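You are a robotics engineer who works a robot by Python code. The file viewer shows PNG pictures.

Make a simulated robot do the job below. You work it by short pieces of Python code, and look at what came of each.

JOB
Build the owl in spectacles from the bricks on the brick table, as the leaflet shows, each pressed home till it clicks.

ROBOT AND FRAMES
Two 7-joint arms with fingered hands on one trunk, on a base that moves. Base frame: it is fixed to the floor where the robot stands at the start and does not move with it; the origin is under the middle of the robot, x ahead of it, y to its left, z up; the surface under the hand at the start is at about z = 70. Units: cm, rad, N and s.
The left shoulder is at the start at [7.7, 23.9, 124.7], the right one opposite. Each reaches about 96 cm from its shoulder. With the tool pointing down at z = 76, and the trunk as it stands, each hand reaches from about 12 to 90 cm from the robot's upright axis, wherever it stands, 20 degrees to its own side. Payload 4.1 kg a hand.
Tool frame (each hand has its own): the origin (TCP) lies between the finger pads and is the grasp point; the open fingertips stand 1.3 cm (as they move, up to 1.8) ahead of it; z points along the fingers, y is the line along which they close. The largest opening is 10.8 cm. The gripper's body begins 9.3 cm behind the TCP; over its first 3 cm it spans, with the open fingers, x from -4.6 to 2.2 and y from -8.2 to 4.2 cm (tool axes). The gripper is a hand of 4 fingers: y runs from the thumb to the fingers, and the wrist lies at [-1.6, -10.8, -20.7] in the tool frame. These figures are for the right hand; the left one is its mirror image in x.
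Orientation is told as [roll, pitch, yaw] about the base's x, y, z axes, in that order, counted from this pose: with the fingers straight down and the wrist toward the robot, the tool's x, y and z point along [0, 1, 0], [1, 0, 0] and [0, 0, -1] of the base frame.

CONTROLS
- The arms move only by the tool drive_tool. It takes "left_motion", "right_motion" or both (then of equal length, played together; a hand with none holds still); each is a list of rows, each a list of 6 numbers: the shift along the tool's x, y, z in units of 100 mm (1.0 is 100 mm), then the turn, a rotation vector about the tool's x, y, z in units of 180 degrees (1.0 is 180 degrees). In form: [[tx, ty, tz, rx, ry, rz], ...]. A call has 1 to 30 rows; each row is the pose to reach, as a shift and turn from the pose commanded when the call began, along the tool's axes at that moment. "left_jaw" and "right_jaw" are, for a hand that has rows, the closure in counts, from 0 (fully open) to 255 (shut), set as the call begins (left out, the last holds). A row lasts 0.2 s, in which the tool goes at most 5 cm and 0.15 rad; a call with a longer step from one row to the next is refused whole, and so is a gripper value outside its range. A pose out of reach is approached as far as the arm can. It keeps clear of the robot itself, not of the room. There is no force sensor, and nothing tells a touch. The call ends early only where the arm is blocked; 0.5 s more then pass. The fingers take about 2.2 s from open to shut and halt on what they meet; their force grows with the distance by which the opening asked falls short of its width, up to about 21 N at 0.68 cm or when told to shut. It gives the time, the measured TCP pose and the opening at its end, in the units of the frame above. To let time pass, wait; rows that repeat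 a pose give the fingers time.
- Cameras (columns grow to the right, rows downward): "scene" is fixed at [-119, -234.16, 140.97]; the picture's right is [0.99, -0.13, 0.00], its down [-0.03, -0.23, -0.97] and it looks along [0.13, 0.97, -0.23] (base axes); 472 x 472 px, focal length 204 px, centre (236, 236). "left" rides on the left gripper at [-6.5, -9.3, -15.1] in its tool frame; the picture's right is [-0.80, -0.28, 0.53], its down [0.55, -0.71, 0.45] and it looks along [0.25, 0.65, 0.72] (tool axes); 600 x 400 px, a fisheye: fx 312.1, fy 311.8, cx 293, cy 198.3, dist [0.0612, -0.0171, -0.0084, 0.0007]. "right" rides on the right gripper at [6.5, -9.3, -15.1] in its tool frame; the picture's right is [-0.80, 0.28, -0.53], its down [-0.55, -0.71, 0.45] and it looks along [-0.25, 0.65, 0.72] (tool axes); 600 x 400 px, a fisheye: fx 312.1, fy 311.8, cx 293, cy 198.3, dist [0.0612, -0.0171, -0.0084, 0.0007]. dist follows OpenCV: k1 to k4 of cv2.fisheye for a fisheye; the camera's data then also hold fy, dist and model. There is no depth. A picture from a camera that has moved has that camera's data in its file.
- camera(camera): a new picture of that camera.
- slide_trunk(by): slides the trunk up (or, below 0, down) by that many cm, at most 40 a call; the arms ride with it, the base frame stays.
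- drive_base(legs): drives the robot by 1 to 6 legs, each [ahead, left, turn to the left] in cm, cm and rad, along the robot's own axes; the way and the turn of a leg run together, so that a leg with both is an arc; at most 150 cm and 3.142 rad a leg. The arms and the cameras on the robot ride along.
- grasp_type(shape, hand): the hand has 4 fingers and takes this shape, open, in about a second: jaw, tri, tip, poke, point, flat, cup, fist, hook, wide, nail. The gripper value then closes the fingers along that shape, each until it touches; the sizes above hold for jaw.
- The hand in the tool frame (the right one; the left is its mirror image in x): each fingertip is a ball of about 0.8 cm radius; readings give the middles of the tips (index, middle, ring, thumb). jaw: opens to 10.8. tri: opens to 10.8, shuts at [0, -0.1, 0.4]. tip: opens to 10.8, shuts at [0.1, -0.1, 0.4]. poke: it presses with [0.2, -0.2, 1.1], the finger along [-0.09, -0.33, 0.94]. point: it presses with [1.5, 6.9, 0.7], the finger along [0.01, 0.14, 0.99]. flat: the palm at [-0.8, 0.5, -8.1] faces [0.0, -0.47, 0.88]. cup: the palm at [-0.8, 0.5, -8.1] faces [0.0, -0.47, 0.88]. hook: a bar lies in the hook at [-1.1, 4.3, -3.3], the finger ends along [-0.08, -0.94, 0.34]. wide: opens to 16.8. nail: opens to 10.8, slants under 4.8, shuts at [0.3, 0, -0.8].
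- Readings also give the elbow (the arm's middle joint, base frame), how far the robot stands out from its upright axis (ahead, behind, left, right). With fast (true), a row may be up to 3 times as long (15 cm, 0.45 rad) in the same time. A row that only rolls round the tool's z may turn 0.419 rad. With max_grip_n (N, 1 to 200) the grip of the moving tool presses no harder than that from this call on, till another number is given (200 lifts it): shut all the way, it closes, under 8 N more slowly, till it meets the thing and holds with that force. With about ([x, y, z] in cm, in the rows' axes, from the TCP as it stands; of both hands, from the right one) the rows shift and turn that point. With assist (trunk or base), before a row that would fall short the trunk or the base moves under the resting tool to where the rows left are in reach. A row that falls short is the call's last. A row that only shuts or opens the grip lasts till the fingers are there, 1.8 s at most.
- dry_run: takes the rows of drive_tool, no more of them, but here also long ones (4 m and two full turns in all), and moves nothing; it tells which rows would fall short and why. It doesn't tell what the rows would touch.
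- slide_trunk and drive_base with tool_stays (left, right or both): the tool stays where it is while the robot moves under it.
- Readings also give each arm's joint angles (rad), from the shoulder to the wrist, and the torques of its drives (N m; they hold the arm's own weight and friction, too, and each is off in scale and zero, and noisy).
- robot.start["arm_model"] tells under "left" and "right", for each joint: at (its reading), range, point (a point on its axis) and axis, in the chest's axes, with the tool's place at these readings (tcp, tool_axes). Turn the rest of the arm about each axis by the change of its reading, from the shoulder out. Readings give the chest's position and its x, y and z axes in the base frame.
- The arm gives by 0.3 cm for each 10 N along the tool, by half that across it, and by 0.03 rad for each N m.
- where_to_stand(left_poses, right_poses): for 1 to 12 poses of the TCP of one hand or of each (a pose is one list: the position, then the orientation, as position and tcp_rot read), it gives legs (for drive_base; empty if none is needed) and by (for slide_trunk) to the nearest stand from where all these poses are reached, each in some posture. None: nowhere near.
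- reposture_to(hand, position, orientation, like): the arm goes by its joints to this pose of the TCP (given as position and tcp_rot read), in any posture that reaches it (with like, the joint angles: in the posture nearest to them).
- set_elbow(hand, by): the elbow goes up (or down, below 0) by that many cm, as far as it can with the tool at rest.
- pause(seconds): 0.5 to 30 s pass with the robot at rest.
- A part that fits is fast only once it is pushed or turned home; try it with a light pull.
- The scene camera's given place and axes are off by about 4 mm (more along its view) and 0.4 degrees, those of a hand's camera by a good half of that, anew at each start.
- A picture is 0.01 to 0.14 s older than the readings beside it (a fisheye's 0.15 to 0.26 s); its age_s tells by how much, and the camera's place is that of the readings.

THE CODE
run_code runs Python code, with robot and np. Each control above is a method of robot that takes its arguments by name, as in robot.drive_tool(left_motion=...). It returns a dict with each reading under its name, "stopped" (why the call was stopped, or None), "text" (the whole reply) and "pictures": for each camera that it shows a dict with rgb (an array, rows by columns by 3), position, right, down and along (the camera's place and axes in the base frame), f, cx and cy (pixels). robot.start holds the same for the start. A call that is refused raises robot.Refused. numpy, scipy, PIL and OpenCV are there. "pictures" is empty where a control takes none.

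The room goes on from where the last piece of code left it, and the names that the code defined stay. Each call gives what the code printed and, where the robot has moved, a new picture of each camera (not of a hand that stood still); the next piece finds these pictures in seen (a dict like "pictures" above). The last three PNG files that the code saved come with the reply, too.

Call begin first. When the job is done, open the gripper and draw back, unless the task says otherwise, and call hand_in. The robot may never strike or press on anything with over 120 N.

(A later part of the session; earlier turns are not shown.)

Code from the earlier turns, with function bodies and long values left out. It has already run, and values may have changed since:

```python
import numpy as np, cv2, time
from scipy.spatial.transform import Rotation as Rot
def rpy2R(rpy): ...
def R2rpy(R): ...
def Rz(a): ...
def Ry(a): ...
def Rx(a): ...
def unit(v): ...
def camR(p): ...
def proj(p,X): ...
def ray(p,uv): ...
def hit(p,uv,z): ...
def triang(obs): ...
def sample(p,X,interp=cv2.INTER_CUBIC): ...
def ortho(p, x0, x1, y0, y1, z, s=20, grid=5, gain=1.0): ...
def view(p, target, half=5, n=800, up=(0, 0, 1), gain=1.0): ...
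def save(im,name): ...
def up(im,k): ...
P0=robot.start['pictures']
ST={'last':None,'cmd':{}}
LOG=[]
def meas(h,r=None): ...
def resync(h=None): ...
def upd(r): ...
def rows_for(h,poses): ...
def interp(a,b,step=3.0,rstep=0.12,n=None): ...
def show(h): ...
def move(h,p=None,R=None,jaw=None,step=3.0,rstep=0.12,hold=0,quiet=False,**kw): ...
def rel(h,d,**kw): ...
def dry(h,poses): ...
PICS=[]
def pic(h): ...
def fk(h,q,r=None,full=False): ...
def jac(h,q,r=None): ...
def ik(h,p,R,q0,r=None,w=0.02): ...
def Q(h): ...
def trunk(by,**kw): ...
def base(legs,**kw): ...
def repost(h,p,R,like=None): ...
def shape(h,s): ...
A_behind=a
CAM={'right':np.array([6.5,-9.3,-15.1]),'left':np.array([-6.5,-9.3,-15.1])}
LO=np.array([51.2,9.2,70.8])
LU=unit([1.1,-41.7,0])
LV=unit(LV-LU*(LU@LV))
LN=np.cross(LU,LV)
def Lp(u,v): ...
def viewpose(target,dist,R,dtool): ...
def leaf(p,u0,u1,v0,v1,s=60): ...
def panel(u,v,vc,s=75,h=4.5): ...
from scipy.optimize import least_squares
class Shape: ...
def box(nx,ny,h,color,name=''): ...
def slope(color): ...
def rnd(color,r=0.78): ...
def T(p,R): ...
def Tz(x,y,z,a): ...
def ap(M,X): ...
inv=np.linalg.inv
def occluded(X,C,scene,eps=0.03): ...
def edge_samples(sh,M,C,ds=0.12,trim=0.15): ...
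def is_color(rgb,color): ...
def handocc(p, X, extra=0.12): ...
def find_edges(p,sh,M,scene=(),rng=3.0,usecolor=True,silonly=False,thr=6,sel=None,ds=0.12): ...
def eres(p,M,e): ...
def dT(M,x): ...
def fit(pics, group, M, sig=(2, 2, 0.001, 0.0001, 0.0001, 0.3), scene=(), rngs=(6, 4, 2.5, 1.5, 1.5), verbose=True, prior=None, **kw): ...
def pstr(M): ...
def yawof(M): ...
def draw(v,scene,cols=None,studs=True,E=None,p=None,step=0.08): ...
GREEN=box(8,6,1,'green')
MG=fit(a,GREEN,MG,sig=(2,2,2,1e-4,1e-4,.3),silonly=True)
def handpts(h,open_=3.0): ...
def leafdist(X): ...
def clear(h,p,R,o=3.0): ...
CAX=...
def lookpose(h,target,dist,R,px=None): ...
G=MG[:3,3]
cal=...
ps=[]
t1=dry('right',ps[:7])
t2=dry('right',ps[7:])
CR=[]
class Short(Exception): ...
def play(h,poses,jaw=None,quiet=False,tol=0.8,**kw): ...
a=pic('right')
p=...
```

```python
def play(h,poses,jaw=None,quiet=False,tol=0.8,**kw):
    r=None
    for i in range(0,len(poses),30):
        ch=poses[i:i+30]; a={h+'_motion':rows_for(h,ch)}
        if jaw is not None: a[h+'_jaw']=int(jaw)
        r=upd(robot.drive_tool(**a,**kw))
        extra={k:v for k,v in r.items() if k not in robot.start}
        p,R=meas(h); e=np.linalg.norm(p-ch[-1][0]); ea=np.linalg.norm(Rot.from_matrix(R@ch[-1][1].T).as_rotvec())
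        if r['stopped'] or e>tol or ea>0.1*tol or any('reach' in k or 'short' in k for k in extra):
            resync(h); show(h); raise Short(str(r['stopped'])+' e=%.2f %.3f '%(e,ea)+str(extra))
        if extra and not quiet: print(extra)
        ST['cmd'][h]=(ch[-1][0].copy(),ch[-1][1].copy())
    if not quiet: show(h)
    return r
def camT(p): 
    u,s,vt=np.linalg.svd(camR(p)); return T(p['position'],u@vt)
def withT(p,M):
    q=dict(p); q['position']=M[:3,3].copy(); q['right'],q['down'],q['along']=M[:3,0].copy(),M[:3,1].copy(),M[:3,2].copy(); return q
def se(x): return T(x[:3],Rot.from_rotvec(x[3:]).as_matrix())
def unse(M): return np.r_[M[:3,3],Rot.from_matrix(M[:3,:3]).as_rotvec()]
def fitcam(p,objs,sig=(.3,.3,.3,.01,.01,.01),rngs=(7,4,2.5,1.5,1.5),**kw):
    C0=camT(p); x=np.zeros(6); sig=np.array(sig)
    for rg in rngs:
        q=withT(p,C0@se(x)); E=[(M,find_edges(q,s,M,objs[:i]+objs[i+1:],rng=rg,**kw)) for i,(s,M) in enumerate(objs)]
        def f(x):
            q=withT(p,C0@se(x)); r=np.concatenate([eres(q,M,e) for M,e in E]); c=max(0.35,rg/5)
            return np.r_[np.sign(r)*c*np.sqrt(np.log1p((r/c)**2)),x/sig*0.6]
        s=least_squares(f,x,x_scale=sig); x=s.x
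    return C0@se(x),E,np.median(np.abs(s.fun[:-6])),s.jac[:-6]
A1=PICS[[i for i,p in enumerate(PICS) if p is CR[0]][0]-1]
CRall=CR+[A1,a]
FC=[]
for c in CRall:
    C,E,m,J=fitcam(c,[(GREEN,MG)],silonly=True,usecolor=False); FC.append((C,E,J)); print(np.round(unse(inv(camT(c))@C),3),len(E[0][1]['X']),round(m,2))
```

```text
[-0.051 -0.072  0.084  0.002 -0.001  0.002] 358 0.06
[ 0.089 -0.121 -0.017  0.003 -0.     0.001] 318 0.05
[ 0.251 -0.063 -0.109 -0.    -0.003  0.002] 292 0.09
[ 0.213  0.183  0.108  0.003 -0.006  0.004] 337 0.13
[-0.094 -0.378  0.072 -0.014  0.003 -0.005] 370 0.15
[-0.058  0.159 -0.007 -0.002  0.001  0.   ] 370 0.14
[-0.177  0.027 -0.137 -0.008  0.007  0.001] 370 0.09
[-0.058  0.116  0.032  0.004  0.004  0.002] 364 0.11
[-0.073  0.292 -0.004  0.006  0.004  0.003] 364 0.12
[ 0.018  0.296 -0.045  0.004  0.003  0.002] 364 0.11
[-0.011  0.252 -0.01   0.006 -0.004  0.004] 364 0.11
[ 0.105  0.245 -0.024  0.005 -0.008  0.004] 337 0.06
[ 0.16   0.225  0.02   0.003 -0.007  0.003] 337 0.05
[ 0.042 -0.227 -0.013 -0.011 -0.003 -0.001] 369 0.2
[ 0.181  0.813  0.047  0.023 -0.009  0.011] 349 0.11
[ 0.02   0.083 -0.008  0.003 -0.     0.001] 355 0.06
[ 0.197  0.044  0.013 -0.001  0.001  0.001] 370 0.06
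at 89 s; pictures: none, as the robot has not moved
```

```python
def logof(c):
    h=c['hand']
    for l in LOG[::-1]:
        if h+'_position' in l and np.allclose(l[h+'_position'],c['tcp'][0]): return l
MNT={}
def nominal(h):
    u,s,vt=np.linalg.svd(CAX[h]); return T(CAM[h],u@vt)
Mn=np.mean([unse(inv(nominal('right'))@inv(T(*c['tcp']))@camT(c)) for c in CRall],0); print(Mn)
MNT['right']=nominal('right')@se(Mn)
def srcs(c):
    h=c['hand']; l=logof(c); p,R=fk(h,l[h+'_joint angles'],l); u,s,vt=np.linalg.svd(R)
    return dict(cam=camT(c)@inv(MNT[h]),tcp=T(*c['tcp']),fk=T(p,u@vt))
SR_=[srcs(c) for c in CRall]
print('cam-tcp',np.std([unse(inv(s['cam'])@s['tcp']) for s in SR_],0).round(4))
print('fk-tcp',np.mean([unse(inv(s['fk'])@s['tcp']) for s in SR_],0).round(4),np.std([unse(inv(s['fk'])@s['tcp']) for s in SR_],0).round(4))
print('fk-cam',np.std([unse(inv(s['fk'])@s['cam']) for s in SR_],0).round(4))
def avgT(Ms):
    return Ms[0]@se(np.mean([unse(inv(Ms[0])@M) for M in Ms],0))
def bundle(pics,FC,Ts,h,MG0,sig=(.07,.07,.07,.002,.002,.002),fixG=False):
    n=len(pics); sig=np.array(sig)
    def f(x):
        G=dT(MG0,np.r_[x[6:9],0,0,x[9]]); m=MNT[h]@se(x[:6]); R=[]
        for i,(c,(C,E,J)) in enumerate(zip(pics,FC)):
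            Ci=C@se(x[11+6*i:17+6*i]); e=E[0][1]; r=eres(withT(c,Ci),G,e)+x[10]*e['w']; cc=.3
            R.append(np.sign(r)*cc*np.sqrt(np.log1p((r/cc)**2))/0.5)
        P=[unse(inv(Ts[i])@FC[i][0]@se(x[11+6*i:17+6*i])@inv(m))/sig for i in range(n)]
        f.P=np.array(P)*sig
        return np.concatenate(R+P+[x[:6]/np.array([.3,.3,.3,.005,.005,.005]),x[6:10]/(np.array([.02,.02,.02,.001]) if fixG else 10)])
    s=least_squares(f,np.zeros(11+6*n),x_scale='jac',max_nfev=12); x=s.x; f(x)
    sd=np.sqrt(np.diag(inv(s.jac.T@s.jac)))
    G=dT(MG0,np.r_[x[6:9],0,0,x[9]])
    print('mount',x[:6].round(4),'sd',sd[:6].round(4),'\nG',pstr(G),sd[6:10].round(3),'bias',x[10].round(3),'res sd',f.P.std(0).round(4),'cost',round(s.cost,1))
    return x[:6],G,f.P
for nm in ['cam','tcp','fk','avg']:
    Ts=[s[nm] if nm!='avg' else avgT([s['cam'],s['tcp']]) for s in SR_]; print(nm); out=bundle(CRall,FC,Ts,'right',MG)
```

```text
[ 0.02774572  0.03618268  0.00892554  0.0010095   0.00044572 -0.00251884]
cam-tcp [0.0663 0.0744 0.076  0.0014 0.0016 0.0013]
fk-tcp [-0.1456  0.1885  0.1464  0.0023  0.0022 -0.0005] [0.1344 0.1234 0.1249 0.0015 0.002  0.0017]
fk-cam [0.1377 0.1212 0.1175 0.0016 0.0011 0.0014]
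cam
mount [-0.0336  0.186   0.4107  0.0042 -0.0065 -0.0019] sd [0.0535 0.0473 0.0611 0.0011 0.0012 0.0018] 
G [40.467 -34.869 69.981 | -0.0 -0.0 -99.46] [0.039 0.045 0.052 0.002] bias -0.383 res sd [0.0787 0.0507 0.0485 0.0012 0.0013 0.0015] cost 383.9
tcp
mount [ 0.0048  0.2002  0.3847  0.0045 -0.0061 -0.0013] sd [0.0534 0.0472 0.061  0.0011 0.0012 0.0018] 
G [40.484 -34.905 70.015 | -0.0 -0.0 -99.49] [0.039 0.045 0.052 0.002] bias -0.374 res sd [0.0619 0.0484 0.0533 0.0013 0.0013 0.0014] cost 375.6
fk
mount [ 0.1835  0.3135  0.2596  0.0044 -0.0085 -0.0018] sd [0.0534 0.0472 0.061  0.0011 0.0012 0.0018] 
G [40.232 -34.980 70.319 | -0.0 -0.0 -99.44] [0.039 0.045 0.052 0.002] bias -0.309 res sd [0.0763 0.053  0.0746 0.0014 0.001  0.0019] cost 388.0
avg
mount [-0.0144  0.1929  0.3991  0.0043 -0.0063 -0.0016] sd [0.0534 0.0472 0.061  0.0011 0.0012 0.0018] 
G [40.476 -34.887 69.998 | -0.0 -0.0 -99.48] [0.039 0.045 0.052 0.002] bias -0.381 res sd [0.064  0.0366 0.039  0.0012 0.0012 0.0013] cost 372.5
at 89 s; pictures: none, as the robot has not moved
```

```python
MNT0={'right':MNT['right'].copy(),'left':nominal('left')}
MNT['right']=MNT0['right']@se(out[0]); MNT['left']=nominal('left'); MG=out[1]; ZT=70.0
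lib6=r'''
BIAS={'green':-0.38}
def correct(c):
    h=c['hand']
    if 'raw' not in c: c['raw']=camT(c)
    Tt=avgT([c['raw']@inv(MNT0[h]),T(*c['tcp'])]); c['T']=Tt
    c.update({k:v for k,v in withT(c,Tt@MNT[h]).items() if k in('position','right','down','along')})
    setcaps(c); return c
def setcaps(c):
    Tt=c['T']; tips=c['tips']; sx=1 if c['hand']=='right' else -1; caps=[]
    for k in range(3):
        t=tips[k]
        if t[2]<-4: continue
        for s in np.linspace(0,3,7): caps.append((ap(Tt,t+s*unit([0,0.35,-1])),0.8+0.05*s))
    t=tips[3]
    for s in np.linspace(0,7,15): caps.append((ap(Tt,t+s*unit([0.02*sx,-0.3,-1])),0.85+0.12*s))
    c['caps']=caps
def pic(h,settle=0.5):
    if settle: upd(robot.pause(seconds=settle))
    p=robot.camera(camera=h)['pictures'][h]
    if h!='scene':
        rr=ST['last']; p['tcp']=meas(h,rr); p['tips']=np.array(rr[h+'_fingertips']); p['hand']=h; p['cmd']=T(*ST['cmd'][h]); correct(p)
    PICS.append(p); p['id']=len(PICS)-1
    return p
def drawballs(v,im,balls,col=(255,255,0)):
    for c,r in balls:
        q=proj(v,c); rr=r/np.linalg.norm(c-v['position'])*v['f']; cv2.circle(im,(int(q[0]*16),int(q[1]*16)),int(rr*16),col,1,cv2.LINE_AA,4)
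    return im
def tipballs(c): return [(ap(c['T'],t),0.8) for t in c['tips']]
'''
open('lib6.py','w').write(lib6); exec(lib6)
for c in PICS:
    if c.get('hand')=='right': correct(c)
v=view(a,ap(a['T'],[0,0,-1]),6,900,gain=1.3); im=drawballs(v,v['rgb'].copy(),a['caps'],(0,200,255)); save(drawballs(v,im,tipballs(a)),'a.png')
WIN=box(3,1,6,'red')
Mw=Tz(43.2,-53,ZT,np.radians(-35))
Mw=fit(a,WIN,Mw,rngs=(10,8,6,4,2.5,1.5))
v=view(a,Mw[:3,3]+[0,0,2],6,800,gain=1.3); save(draw(v,[(WIN,Mw)],E=fit.E,p=a),'b.png')
```

```text
fit [43.691 -53.255 70.000 | -0.0 0.0 -32.97] n 170 med 0.15 sd [0.018 0.014 0.001 0.    0.    0.005]
at 89 s; pictures: a.png, b.png
```

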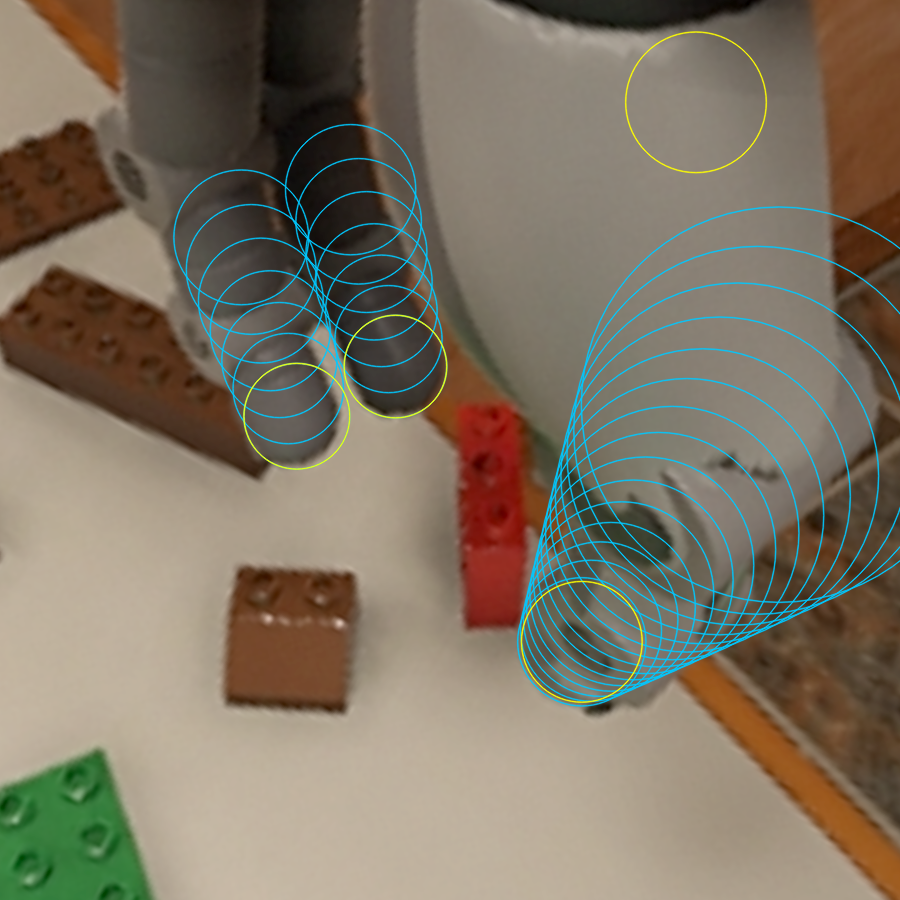

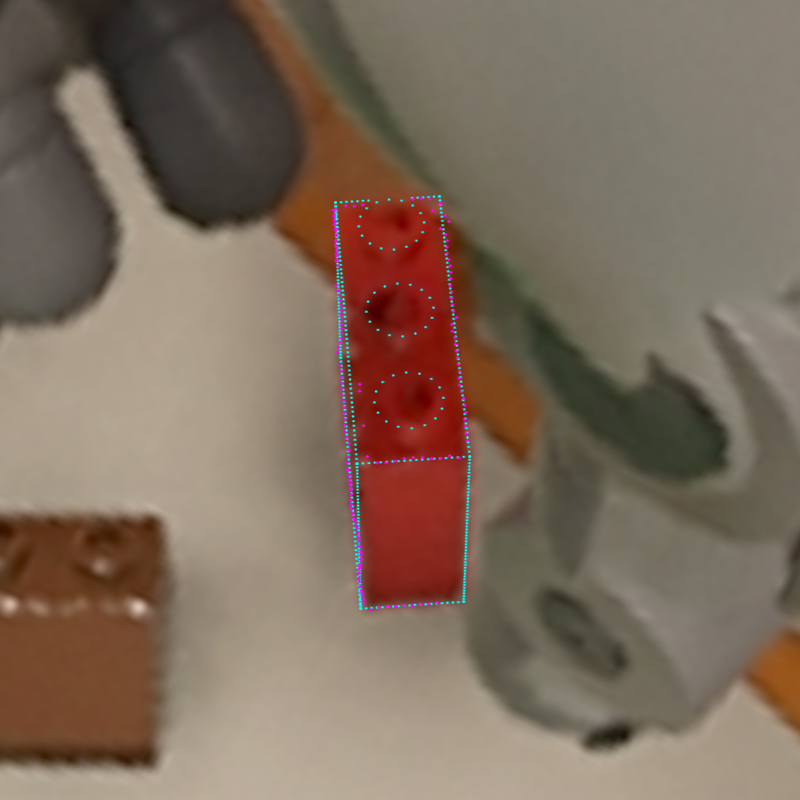

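```python
move('right',[32,-47,100],[0,0,0])
q,e=ik('right',np.array([32,-47,96]),rpy2R([0,0,0]),np.array([0.1,0.75,-0.6,1.7,0.2,-0.8,0.77]));print(q,e,fk('right',q,full=True)[2][3])
repost('right',[32,-47,98],[0,0,0],like=q)
base([[0,-22,0]])
base([[7,0,0]])
print(Q('left'),ST['last']['left_elbow'])
```

```text
{"right joints allow a turn about the tool's z of": [1.92, -0.349]}
right t=91 p [ 32.09 -46.81  99.93] rpy [0.001, 0.005, -0.001] err [ 0.09  0.19 -0.07] [ 0.001  0.005 -0.001] w 3.84
[-0.13970004  1.32771061 -0.21845083  2.20298521  0.71288216 -0.94006704
  0.80604922] 2.357586495917766e-05 [-10.60413187 -60.90147404 119.54003816]
None [-0.154  1.37  -0.18   2.232  0.752 -0.942  0.819] [-10.83, -61.02, 121.42]
right t=95 p [ 31.99 -47.1   97.99] rpy [0.002, -0.003, 0.004] err [0. 0. 0.] [0. 0. 0.] w 3.84
None [-17.66, -22.03, 0.003] [30.04, 13.01, 104.88] [32.03, -69.12, 97.95]
None [-10.61, -21.75, 0.0] [36.93, 13.16, 104.99] [38.87, -68.96, 98.09]
[ 0.202  0.494  0.093  2.517  0.503 -2.005  0.415] [7.38, 19.86, 97.54]
at 99 s; pictures: scene, right, left
```

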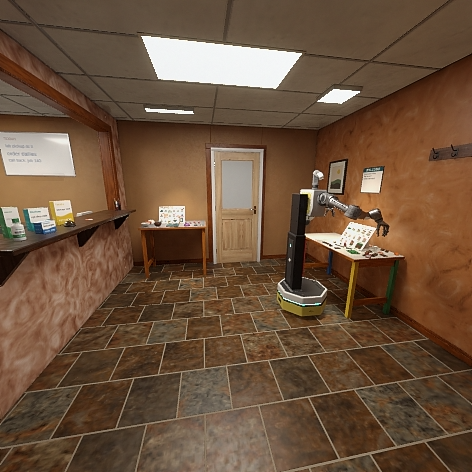

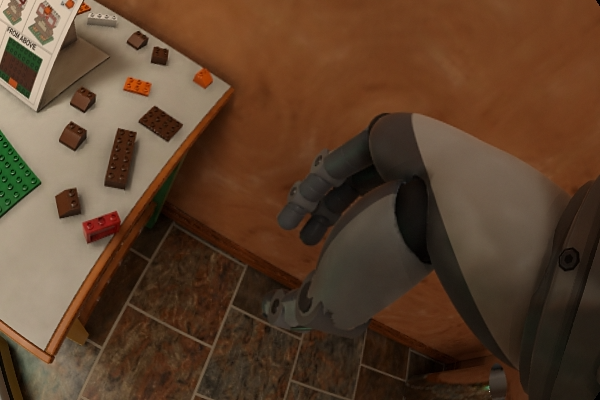

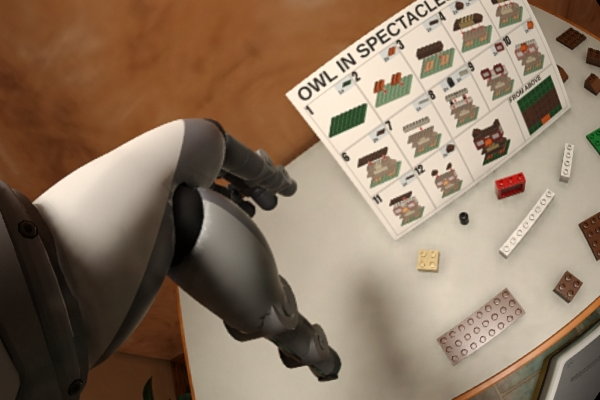

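```python
shape('left','fist')
move('left',[36,-12,90],[0,0,0])
print(Q('left'),ST['last']['left_elbow'])
calL=[([0,0,0],27,(430,230)),([0,-0.35,0],27,(450,250)),([-0.3,-0.3,-0.4],27,(450,200)),([-0.35,0,-0.7],28,(430,230)),([0,0,-0.9],27,(450,280)),([0.15,0.2,-0.6],27,(430,200)),([0,0.3,-0.3],27,(430,150)),([0,0.3,0],27,(450,200)),([0.25,0.1,0],27,(430,250)),([0.25,-0.2,0.3],27,(450,250)),([0,0,0.6],28,(430,280)),([-0.3,0.1,0.5],28,(450,250)),([-0.35,0,0],28,(430,250)),([0,0,0],34,(400,280)),([0,0,0],25,(480,260))]
G=MG[:3,3]; ps=[]
for rpy,d,px in calL:
    R=rpy2R(rpy)
    while True:
        p=lookpose('left',G,d,R,px)
        if clear('left',p,R)[1]>=78: break
        d+=0.5
    ps.append((p,R)); print(rpy,p.round(1),clear('left',p,R))
print(dry('left',ps))
```

```text
{"left joints allow a turn about the tool's z of": [5.76, -0.873]}
left t=104 p [ 36.15 -12.21  89.89] rpy [0.003, 0.001, 0.001] err [ 0.15 -0.21 -0.11] [0.003 0.001 0.001] w 0.0
[ 0.122  0.216 -0.749  2.232 -0.227 -1.712  0.75 ] [3.19, 7.97, 92.46]
[0, 0, 0] [ 39.  -26.9  79.6] (11.6, 78.3)
[0, -0.35, 0] [ 36.9 -26.3  80.8] (14.5, 78.2)
[-0.3, -0.3, -0.4] [ 37.3 -14.8  81. ] (13.3, 78.1)
[-0.35, 0, -0.7] [ 46.  -23.2  80. ] (3.8, 78.1)
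[0, 0, -0.9] [ 47.8 -32.4  81.1] (4.9, 79.8)
[0.15, 0.2, -0.6] [ 43.9 -27.6  80.4] (7.2, 78.0)
[0, 0.3, -0.3] [ 39.5 -21.8  80.8] (10.3, 78.4)
[0, 0.3, 0] [ 40.5 -23.9  80.6] (10.4, 78.2)
[0.25, 0.1, 0] [ 41.4 -30.5  81.6] (10.3, 79.4)
[0.25, -0.2, 0.3] [ 37.1 -30.   82.1] (14.3, 79.6)
[0, 0, 0.6] [ 38.4 -29.2  81.8] (12.8, 80.5)
[-0.3, 0.1, 0.5] [ 35.  -23.7  80.5] (15.1, 78.3)
[-0.35, 0, 0] [ 39.  -23.5  80.1] (11.5, 78.2)
[0, 0, 0] [ 38.9 -31.9  86.9] (15.4, 85.6)
[0, 0, 0] [ 43.5 -24.9  79.4] (7.5, 78.1)
every row is in reach
left fingertips at the last pose, as now bent (base frame): [[45.0, -25.7, 81.0], [42.8, -23.8, 85.4], [42.4, -22.2, 86.0], [45.7, -25.8, 82.3]]
at 103 s; pictures: scene, left
```

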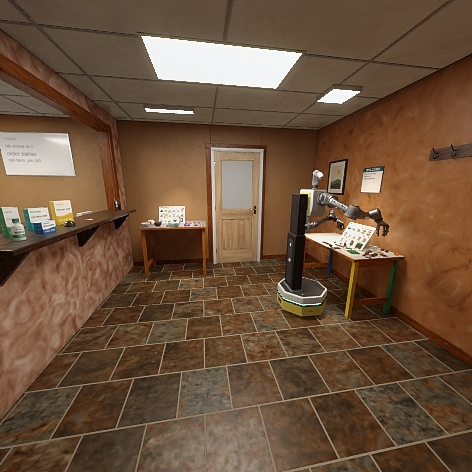

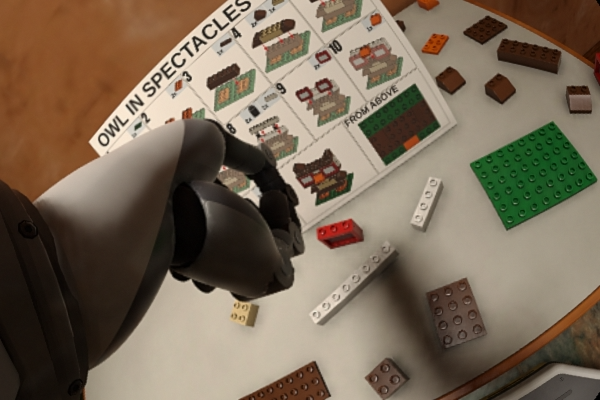

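```python
def armclear(h,q):
    p,R,pts,ax=fk(h,q,full=True); X=np.vstack([np.linspace(pts[3],pts[5],12),np.linspace(pts[1],pts[3],8)])
    return round(float(leafdist(X).min()-5),1),round(float(X[:,2].min()-5),1)
def predict(h,poses):
    q=Q(h); cur=ST['cmd'][h]; worst=[99,999]; 
    for p,R in poses:
        for pp,RR in interp(cur,(p,R),6,0.25):
            q,e=ik(h,pp,RR,q); c=armclear(h,q); worst=[min(worst[0],c[0]),min(worst[1],c[1])]
        cur=(p,R)
    return worst,q.round(2),round(e,2)
r=upd(robot.set_elbow(hand='left',by=10)); print(Q('left'),r['left_elbow'])
CL=[]
for p,R in ps:
    w=predict('left',[(p,R)]); 
    if w[0][0]<3 or w[0][1]<77: print('skip',w); continue
    move('left',p,R,step=2.5,rstep=0.1,quiet=True); CL.append(pic('left')); print(Q('left'),armclear('left',Q('left')))
move('left',[36,-12,90],[0,0,0])
Mn=np.mean([unse(inv(nominal('left'))@inv(T(*c['tcp']))@c['raw']) for c in CL],0); print(Mn)
MNT0['left']=nominal('left')@se(Mn); MNT['left']=MNT0['left'].copy()
FCL=[]
for c in CL:
    correct(c); c['caps']=[]
    C,E,m,J=fitcam(c,[(GREEN,MG)],rngs=(10,7,4,2.5,1.5,1.5),silonly=True,usecolor=False); FCL.append((C,E,J)); print(np.round(unse(inv(camT(c))@C),3),len(E[0][1]['X']),round(m,2))
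outL=bundle(CL,FCL,[c['T'] for c in CL],'left',MG)
outL2=bundle(CL,FCL,[c['T'] for c in CL],'left',MG,fixG=True)
```

```text
[ 0.489  0.639 -1.182  2.306  0.044 -1.705  1.395] [15.53, 20.82, 102.04]
[ 0.553  0.265 -1.318  1.768 -0.058 -1.545  1.482] (30.4, 93.2)
[ 0.492  0.298 -1.504  1.772 -0.506 -1.55   1.669] (36.2, 91.8)
[ 0.494  0.874 -1.445  1.918 -0.52  -0.59   1.827] (30.1, 91.3)
[ 1.14   0.644 -1.908  1.588  0.218 -0.215  1.681] (16.1, 93.9)
[ 1.384  0.353 -2.093  1.515  0.283 -0.426  1.623] (18.6, 97.0)
[ 1.518  0.286 -2.206  1.714  0.59  -0.778  1.747] (23.3, 97.9)
[ 1.44   0.463 -2.143  1.892  0.641 -0.857  1.951] (25.0, 98.8)
[ 1.421  0.4   -2.073  1.84   0.759 -0.995  2.154] (24.8, 98.7)
[ 1.506  0.098 -2.086  1.681  0.88  -1.278  2.143] (28.0, 98.3)
[ 1.393 -0.035 -2.063  1.702  0.852 -1.761  2.529] (34.2, 95.1)
[ 1.3    0.143 -1.916  1.77   0.81  -1.656  2.723] (31.4, 97.5)
[ 1.018  0.449 -1.897  2.028  0.253 -1.562  2.74 ] (33.0, 95.9)
[ 1.065  0.588 -1.972  1.922 -0.033 -1.073  2.442] (29.5, 94.1)
[ 1.346  0.276 -1.89   1.941  0.536 -1.473  2.248] (33.5, 103.0)
[ 1.236  0.379 -2.005  1.782  0.374 -1.251  2.218] (26.3, 95.1)
{"left joints allow a turn about the tool's z of": [6.283, -1.047]}
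left t=137 p [ 36.16 -11.86  89.86] rpy [-0.004, 0.001, 0.003] err [ 0.16  0.14 -0.14] [-0.004  0.001  0.003] w 0.0
[-0.06923663 -0.12705146  0.0005098   0.00084184 -0.00055248  0.00333481]
[-0.134  0.066 -0.08  -0.003 -0.002 -0.008] 370 0.06
[-0.121  0.175 -0.148  0.    -0.002 -0.006] 320 0.07
[-0.102  0.162 -0.311 -0.001 -0.003 -0.007] 280 0.05
[-0.163  0.223 -0.222  0.    -0.    -0.008] 340 0.05
[-0.121  0.111 -0.11  -0.002  0.    -0.006] 364 0.11
[-0.205  0.136 -0.089 -0.001  0.005 -0.007] 370 0.07
[-0.08   0.167 -0.175 -0.002 -0.003 -0.006] 370 0.07
[-0.179  0.164 -0.135 -0.002  0.001 -0.006] 367 0.07
[-0.089 -0.009  0.023 -0.006 -0.006 -0.003] 370 0.1
[-0.123  0.051 -0.05  -0.004 -0.    -0.006] 342 0.1
[-0.226  0.077 -0.036 -0.003  0.003 -0.009] 370 0.11
[-0.026  0.314 -0.081  0.003 -0.005 -0.009] 370 0.1
[-0.013  0.099 -0.29   0.    -0.005 -0.006] 365 0.07
[-0.057  0.069 -0.074 -0.001 -0.004 -0.006] 370 0.09
[-0.174  0.111 -0.129 -0.003 -0.001 -0.008] 369 0.07
mount [-0.1299  0.1176 -0.0751  0.0021  0.0022 -0.0022] sd [0.0627 0.0589 0.0689 0.0015 0.0015 0.0019] 
G [40.466 -34.972 70.022 | -0.0 -0.0 -99.88] [0.045 0.044 0.071 0.002] bias -0.104 res sd [0.0409 0.0349 0.0378 0.0005 0.0011 0.0009] cost 183.9
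mount [-0.1094  0.1443 -0.0615 -0.0008 -0.0005 -0.0066] sd [0.0359 0.036  0.0443 0.0011 0.0011 0.001 ] 
G [40.477 -34.903 69.998 | -0.0 -0.0 -99.54] [0.018 0.018 0.019 0.001] bias -0.121 res sd [0.0392 0.0486 0.0403 0.0008 0.0011 0.0009] cost 189.3
at 137 s; pictures: scene
```

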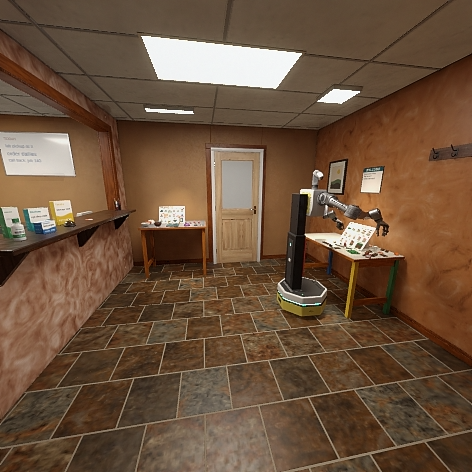

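```python
src=open('lib4.py').read()
s0=src[src.index('def find_edges'):src.index('def eres')]
s1=s0.replace("g=np.zeros(prof.shape[:2]); g[:,3:-3]=np.linalg.norm(prof[:,6:]-prof[:,:-6],axis=2)",
 "g=np.zeros(prof.shape[:2]); g[:,3:-3]=np.linalg.norm(prof[:,6:]-prof[:,:-6],axis=2); pl=np.clip(prof/255,0,2)**GAM[p.get('hand')]; gl=np.zeros_like(g); gl[:,3:-3]=np.linalg.norm(pl[:,6:]-pl[:,:-6],axis=2)")
s1=s1.replace("den=g[a,k-1]-2*g[a,k]+g[a,k+1]; off=s[k]+st*0.5*(g[a,k-1]-g[a,k+1])/np.where(den<0,den,-1e9)",
 "k0=k.copy()\n    for _ in range(3): k=np.clip(k+np.where(gl[a,k+1]>gl[a,k],1,np.where(gl[a,k-1]>gl[a,k],-1,0)),1,len(s)-2)\n    den=gl[a,k-1]-2*gl[a,k]+gl[a,k+1]; off=s[k]+st*np.clip(0.5*(gl[a,k-1]-gl[a,k+1])/np.where(den<0,den,-1e9),-1,1); k=k0")
open('lib4b.py','w').write(s1); exec(s1)
for gam in (1.0,2.2):
    GAM={'left':gam,'right':gam}
    for h,pics in (('right',CRall),('left',CL)):
        F=[]
        for c in pics:
            c['caps']=[]
            C,E,m,J=fitcam(c,[(GREEN,MG)],rngs=(7,4,2.5,1.5),silonly=True,usecolor=False); F.append((C,E,J))
        print(gam,h); o=bundle(pics,F,[c['T'] for c in pics],h,MG)
        if gam==2.2: globals()['o_'+h]=(o,F)
```

```text
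1.0 right
mount [ 0.0034  0.0147  0.0017  0.0006 -0.0005 -0.0007] sd [0.0533 0.0472 0.0613 0.0011 0.0012 0.0018] 
G [40.464 -34.885 69.989 | -0.0 -0.0 -99.43] [0.039 0.045 0.052 0.002] bias -0.379 res sd [0.0649 0.0388 0.046  0.0012 0.0013 0.0014] cost 375.5
1.0 left
mount [-0.1307  0.1194 -0.075   0.0021  0.0022 -0.0023] sd [0.0627 0.0589 0.0689 0.0015 0.0015 0.0019] 
G [40.466 -34.972 70.021 | -0.0 -0.0 -99.88] [0.045 0.044 0.071 0.002] bias -0.103 res sd [0.0409 0.0348 0.0376 0.0005 0.0011 0.0009] cost 184.1
2.2 right
mount [-0.0022  0.0119  0.0487 -0.0005 -0.0012 -0.0003] sd [0.0532 0.0472 0.0613 0.0011 0.0012 0.0018] 
G [40.452 -34.890 69.960 | -0.0 -0.0 -99.46] [0.039 0.045 0.052 0.002] bias -0.196 res sd [0.0628 0.0456 0.0629 0.0009 0.0013 0.0009] cost 366.7
2.2 left
mount [-0.1139  0.1072 -0.0447  0.0013  0.0021 -0.0022] sd [0.0624 0.0589 0.0688 0.0015 0.0015 0.0019] 
G [40.473 -34.965 70.002 | -0.0 -0.0 -99.88] [0.045 0.044 0.071 0.002] bias 0.157 res sd [0.042  0.0325 0.0339 0.0004 0.0009 0.0008] cost 166.5
at 137 s; pictures: none, as the robot has not moved
```

```python
GAM={'left':1.6,'right':2.4}
MNT['right']=MNT['right']@se(o_right[0][0]); MNT['left']=MNT['left']@se(o_left[0][0]); MG=Tz(40.465,-34.95,ZT,np.radians(-99.7))
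for c in PICS:
    if 'hand' in c: correct(c)
a=pic('right')
save(ortho(a,20,110,-130,-40,0,s=10,gain=1.6),'a.png')
save(ortho(a,40,100,-60,0,70,s=16,gain=1.3),'b.png')
save(ortho(P0['scene'],-20,130,-160,60,0,s=6,grid=10,gain=1.5),'c.png')
```

```text
at 137 s; pictures: scene, a.png, b.png, c.png
```

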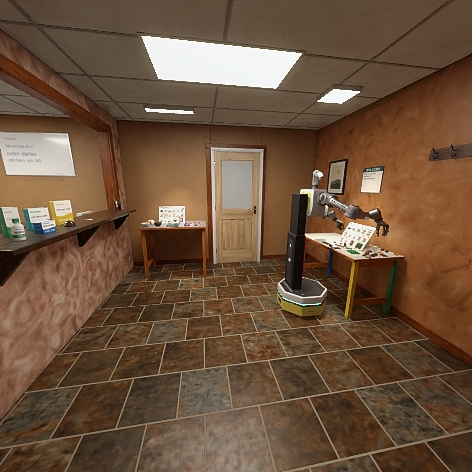

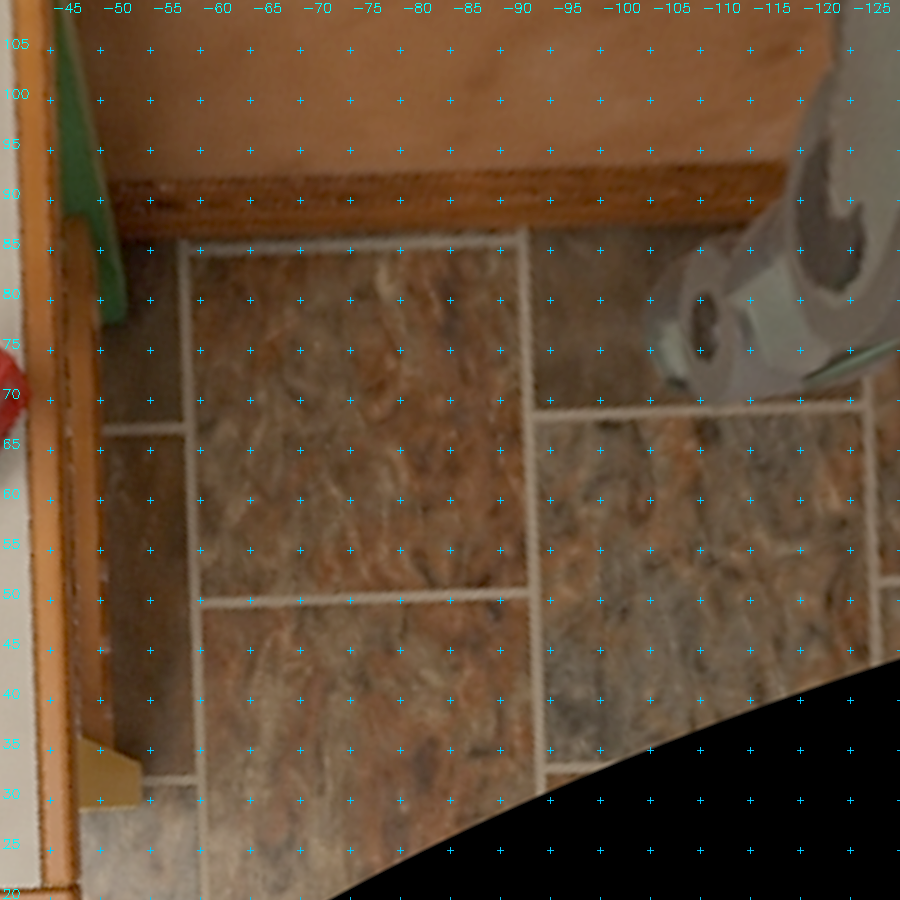

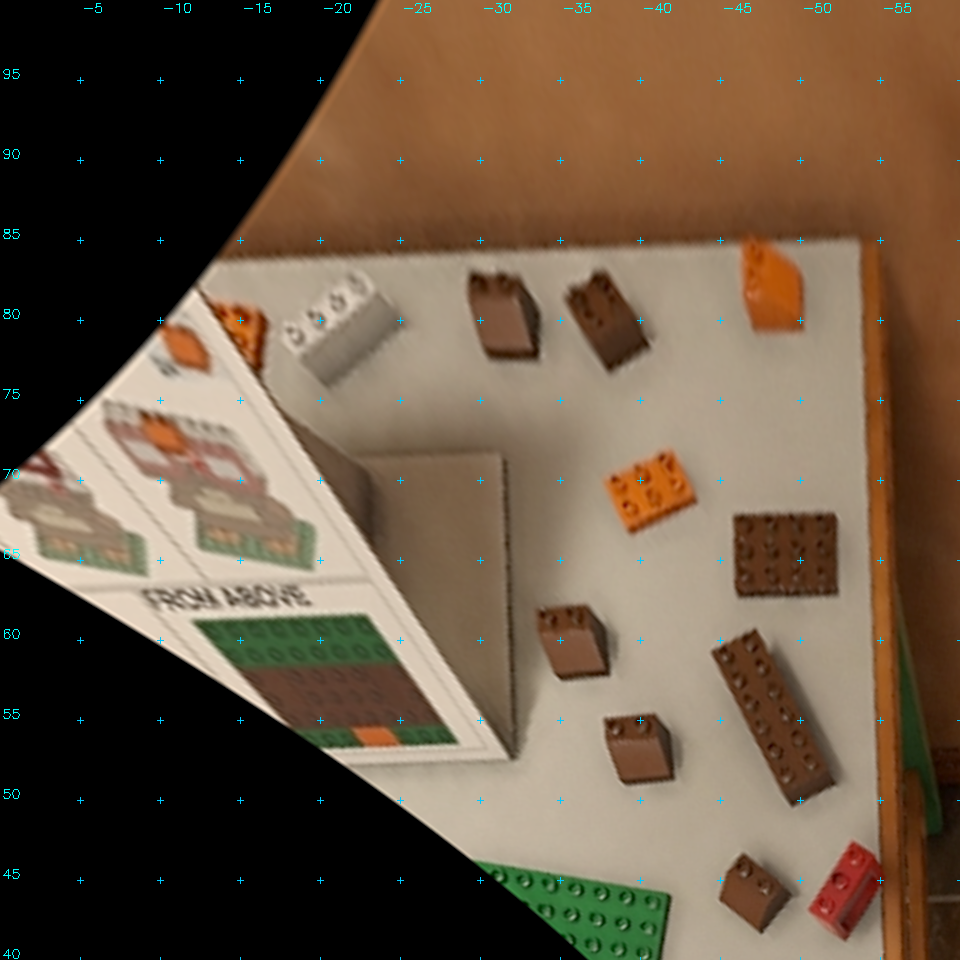

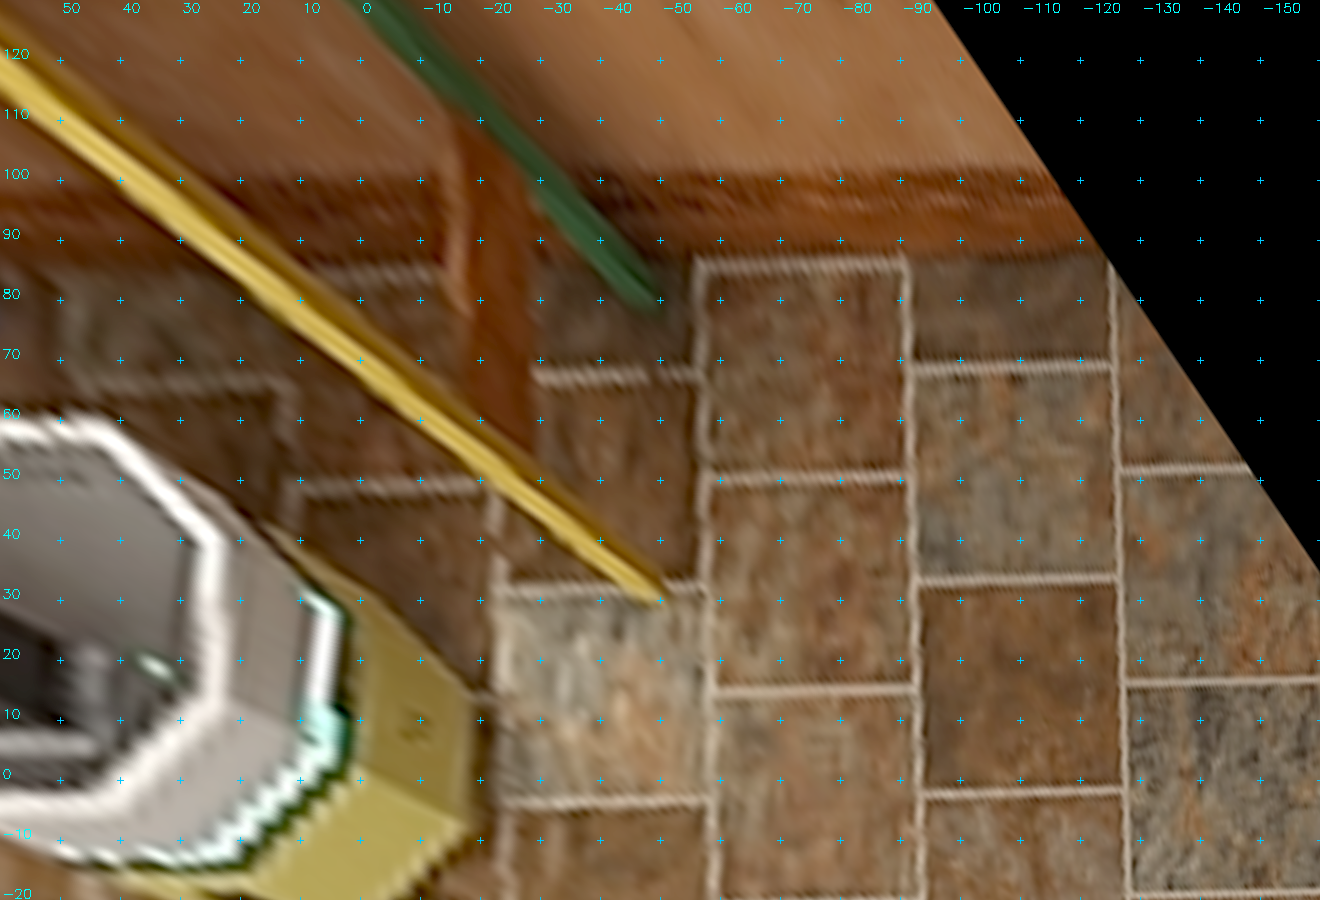

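```python
SH_={'o23':box(2,3,1,'orange'),'b26':box(6,2,3,'brown'),'t24':box(4,2,3,'tan'),'sl':slope('brown'),'b22':box(2,2,3,'brown'),'t22':box(2,2,3,'tan'),'p34':box(4,3,1,'brown'),'w18':box(8,1,3,'white'),'w14':box(4,1,3,'white'),'blk':rnd('black'),'win':WIN,'beak':slope('orange'),'p38':box(8,3,1,'brown')}
init={'oA':('o23',69.3,-40.8,20),'oB':('o23',78.2,-15.1,85),'b26':('b26',54.6,-48.8,28),'t24':('t24',78.8,-5.5,-75),'s1':('sl',43.5,-47.3,140),'s2':('sl',52.7,-40.5,182),'s3':('sl',59.2,-36.6,182),'s4':('sl',79.2,-32.2,180),'bA':('b22',29.2,-9,15),'bB':('b22',79,-38.7,35),'t22':('t22',44.7,6.3,-35),'pA':('p34',32,-18.3,-10),'pB':('p34',65.3,-49.3,90),'w18':('w18',40.5,-9.8,-75),'wA':('w14',44.6,-22.2,-52),'wB':('w14',78.8,-22.5,-48),'kA':('blk',47.3,-2,0),'kB':('blk',76.8,6.7,0),'rA':('win',46.6,-10.9,70),'rB':('win',43.7,-53.25,-33),'beak':('beak',81,-48.7,180),'p38':('p38',31.6,4.7,-85)}
PARTS={k:[SH_[s],Tz(x,y,ZT,np.radians(d))] for k,(s,x,y,d) in init.items()}
for c in PICS:
    if 'hand' in c: setcaps(c)
nearR=[PICS[0],PICS[1],PICS[-1],CRall[-1],A_behind,CL[-2],CL[2]]
print([c['id'] for c in nearR])
bL=pic('left'); nearR.append(bL)
def leafhide(c,X):
    d=X-c['position']; t=((LO-c['position'])@LN)/(d@LN); q=c['position']+t*d-LO
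    return 0<t<1 and -1.5<q@LU<43.5 and -1<q@LV<31.5
def visible(c,X):
    uv=proj(c,X); u=uv[0] if c['hand']=='right' else 586-uv[0]
    if not(15<uv[0]<585 and 15<uv[1]<385) or leafhide(c,X): return False
    return u<265 or (u<330 and uv[1]<130) or uv[1]<90 or (u<400 and uv[1]>350)
for k,(s,M) in PARTS.items():
    ps_=[c for c in nearR if visible(c,M[:3,3]+[0,0,1]) and not(k=='rB' and c['id']<2)]
    print(k,[c['id'] for c in ps_],end=' ')
    if ps_: PARTS[k][1]=fit(ps_,s,M,sig=(1,1,1e-3,1e-4,1e-4,0.2 if not s.round else 1e-4),rngs=(4,3,2,1.5))
    else: print()
sc=[tuple(v) for v in PARTS.values()]+[(GREEN,MG)]
v=view(A_behind,[76,-22,70],30,1500,up=(1,0,0)); save(draw(v,sc,studs=False,step=0.2)[450:1150],'a.png')
v=view(PICS[0],[45,-28,70],30,1400,up=(1,0,0)); save(draw(v,sc,studs=False,step=0.2)[200:1300],'b.png')
v=view(PICS[1],[40,-5,70],22,1200,up=(1,0,0)); save(draw(v,sc,studs=False,step=0.2)[300:1100],'c.png')
```

```text
[0, 1, 51, 35, 2, 49, 38]
oA [0, 51, 35, 2, 49, 52] fit [69.050 -40.822 70.000 | 0.0 -0.0 25.21] n 790 med 0.38 sd [0.01  0.012 0.001 0.    0.    0.007]
oB [2] fit [78.212 -14.807 70.000 | -0.0 0.0 82.20] n 129 med 0.26 sd [0.026 0.018 0.001 0.    0.    0.012]
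b26 [0, 1, 51, 2, 49, 38, 52] fit [54.551 -48.871 70.000 | 0.0 -0.0 26.83] n 1717 med 0.27 sd [0.007 0.006 0.001 0.    0.    0.002]
t24 [2] fit [78.629 -5.215 70.000 | 0.0 -0.0 -73.62] n 252 med 0.18 sd [0.014 0.024 0.001 0.    0.    0.007]
s1 [0, 51, 35, 49, 38, 52] fit [43.795 -47.397 70.000 | 0.0 -0.0 140.53] n 789 med 0.37 sd [0.007 0.007 0.001 0.    0.    0.005]
s2 [0, 1, 51, 35, 2, 49, 38, 52] fit [52.699 -40.587 70.000 | -0.0 0.0 -174.48] n 1219 med 0.44 sd [0.007 0.008 0.001 0.    0.    0.006]
s3 [0, 51, 35, 49] fit [59.144 -36.467 70.000 | -0.0 0.0 -176.00] n 443 med 0.39 sd [0.013 0.015 0.001 0.    0.    0.012]
s4 [51, 35, 2, 49] fit [79.145 -32.096 70.000 | -0.0 0.0 178.74] n 374 med 0.48 sd [0.021 0.016 0.001 0.    0.    0.015]
bA [1, 2, 52] fit [29.399 -8.927 70.000 | -0.0 0.0 19.01] n 251 med 0.23 sd [0.012 0.011 0.001 0.    0.    0.011]
bB [0, 51, 35, 49] fit [78.776 -38.386 70.000 | -0.0 -0.0 31.90] n 510 med 0.28 sd [0.021 0.016 0.001 0.    0.    0.012]
t22 [1] fit [44.796 6.471 70.000 | 0.0 -0.0 -36.82] n 158 med 0.17 sd [0.021 0.017 0.001 0.    0.    0.017]
pA [0, 1, 2, 38, 52] fit [32.213 -18.297 70.000 | 0.0 -0.0 -10.70] n 642 med 0.21 sd [0.005 0.005 0.001 0.    0.    0.002]
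pB [0, 1, 51, 49, 38, 52] fit [65.172 -49.461 70.000 | 0.0 -0.0 90.75] n 1168 med 0.27 sd [0.009 0.009 0.001 0.    0.    0.004]
w18 [0, 1, 2, 49, 38, 52] fit [40.770 -9.749 70.000 | 0.0 0.0 -75.46] n 2144 med 0.28 sd [0.004 0.008 0.001 0.    0.    0.001]
wA [0, 1, 35, 2, 38, 52] fit [44.701 -22.160 70.000 | -0.0 0.0 -53.64] n 1299 med 0.30 sd [0.006 0.007 0.001 0.    0.    0.002]
wB [51, 2] fit [78.476 -22.202 70.000 | -0.0 0.0 -50.62] n 397 med 0.31 sd [0.016 0.016 0.001 0.    0.    0.008]
kA [0, 1, 2] fit [47.225 -2.005 70.000 | 0.0 0.0 0.00] n 105 med 0.36 sd [0.031 0.025 0.001 0.    0.    0.   ]
kB [2] fit [76.599 7.198 70.000 | -0.0 0.0 -0.00] n 55 med 0.08 sd [0.028 0.037 0.001 0.    0.    0.   ]
rA [0, 1, 35, 2, 52] fit [47.072 -11.095 70.000 | 0.0 -0.0 66.87] n 735 med 0.58 sd [0.01  0.012 0.001 0.    0.    0.004]
rB [51, 49, 38] fit [43.477 -53.549 70.000 | -0.0 -0.0 -33.57] n 630 med 0.31 sd [0.01  0.009 0.001 0.    0.    0.004]
beak [51, 35, 49] fit [80.675 -48.728 70.000 | 0.0 0.0 179.09] n 320 med 0.54 sd [0.029 0.02  0.001 0.    0.    0.02 ]
p38 [1] fit [31.745 4.692 70.000 | 0.0 0.0 -84.74] n 177 med 0.09 sd [0.01  0.015 0.001 0.    0.    0.003]
at 138 s; pictures: scene, a.png, b.png, c.png
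```

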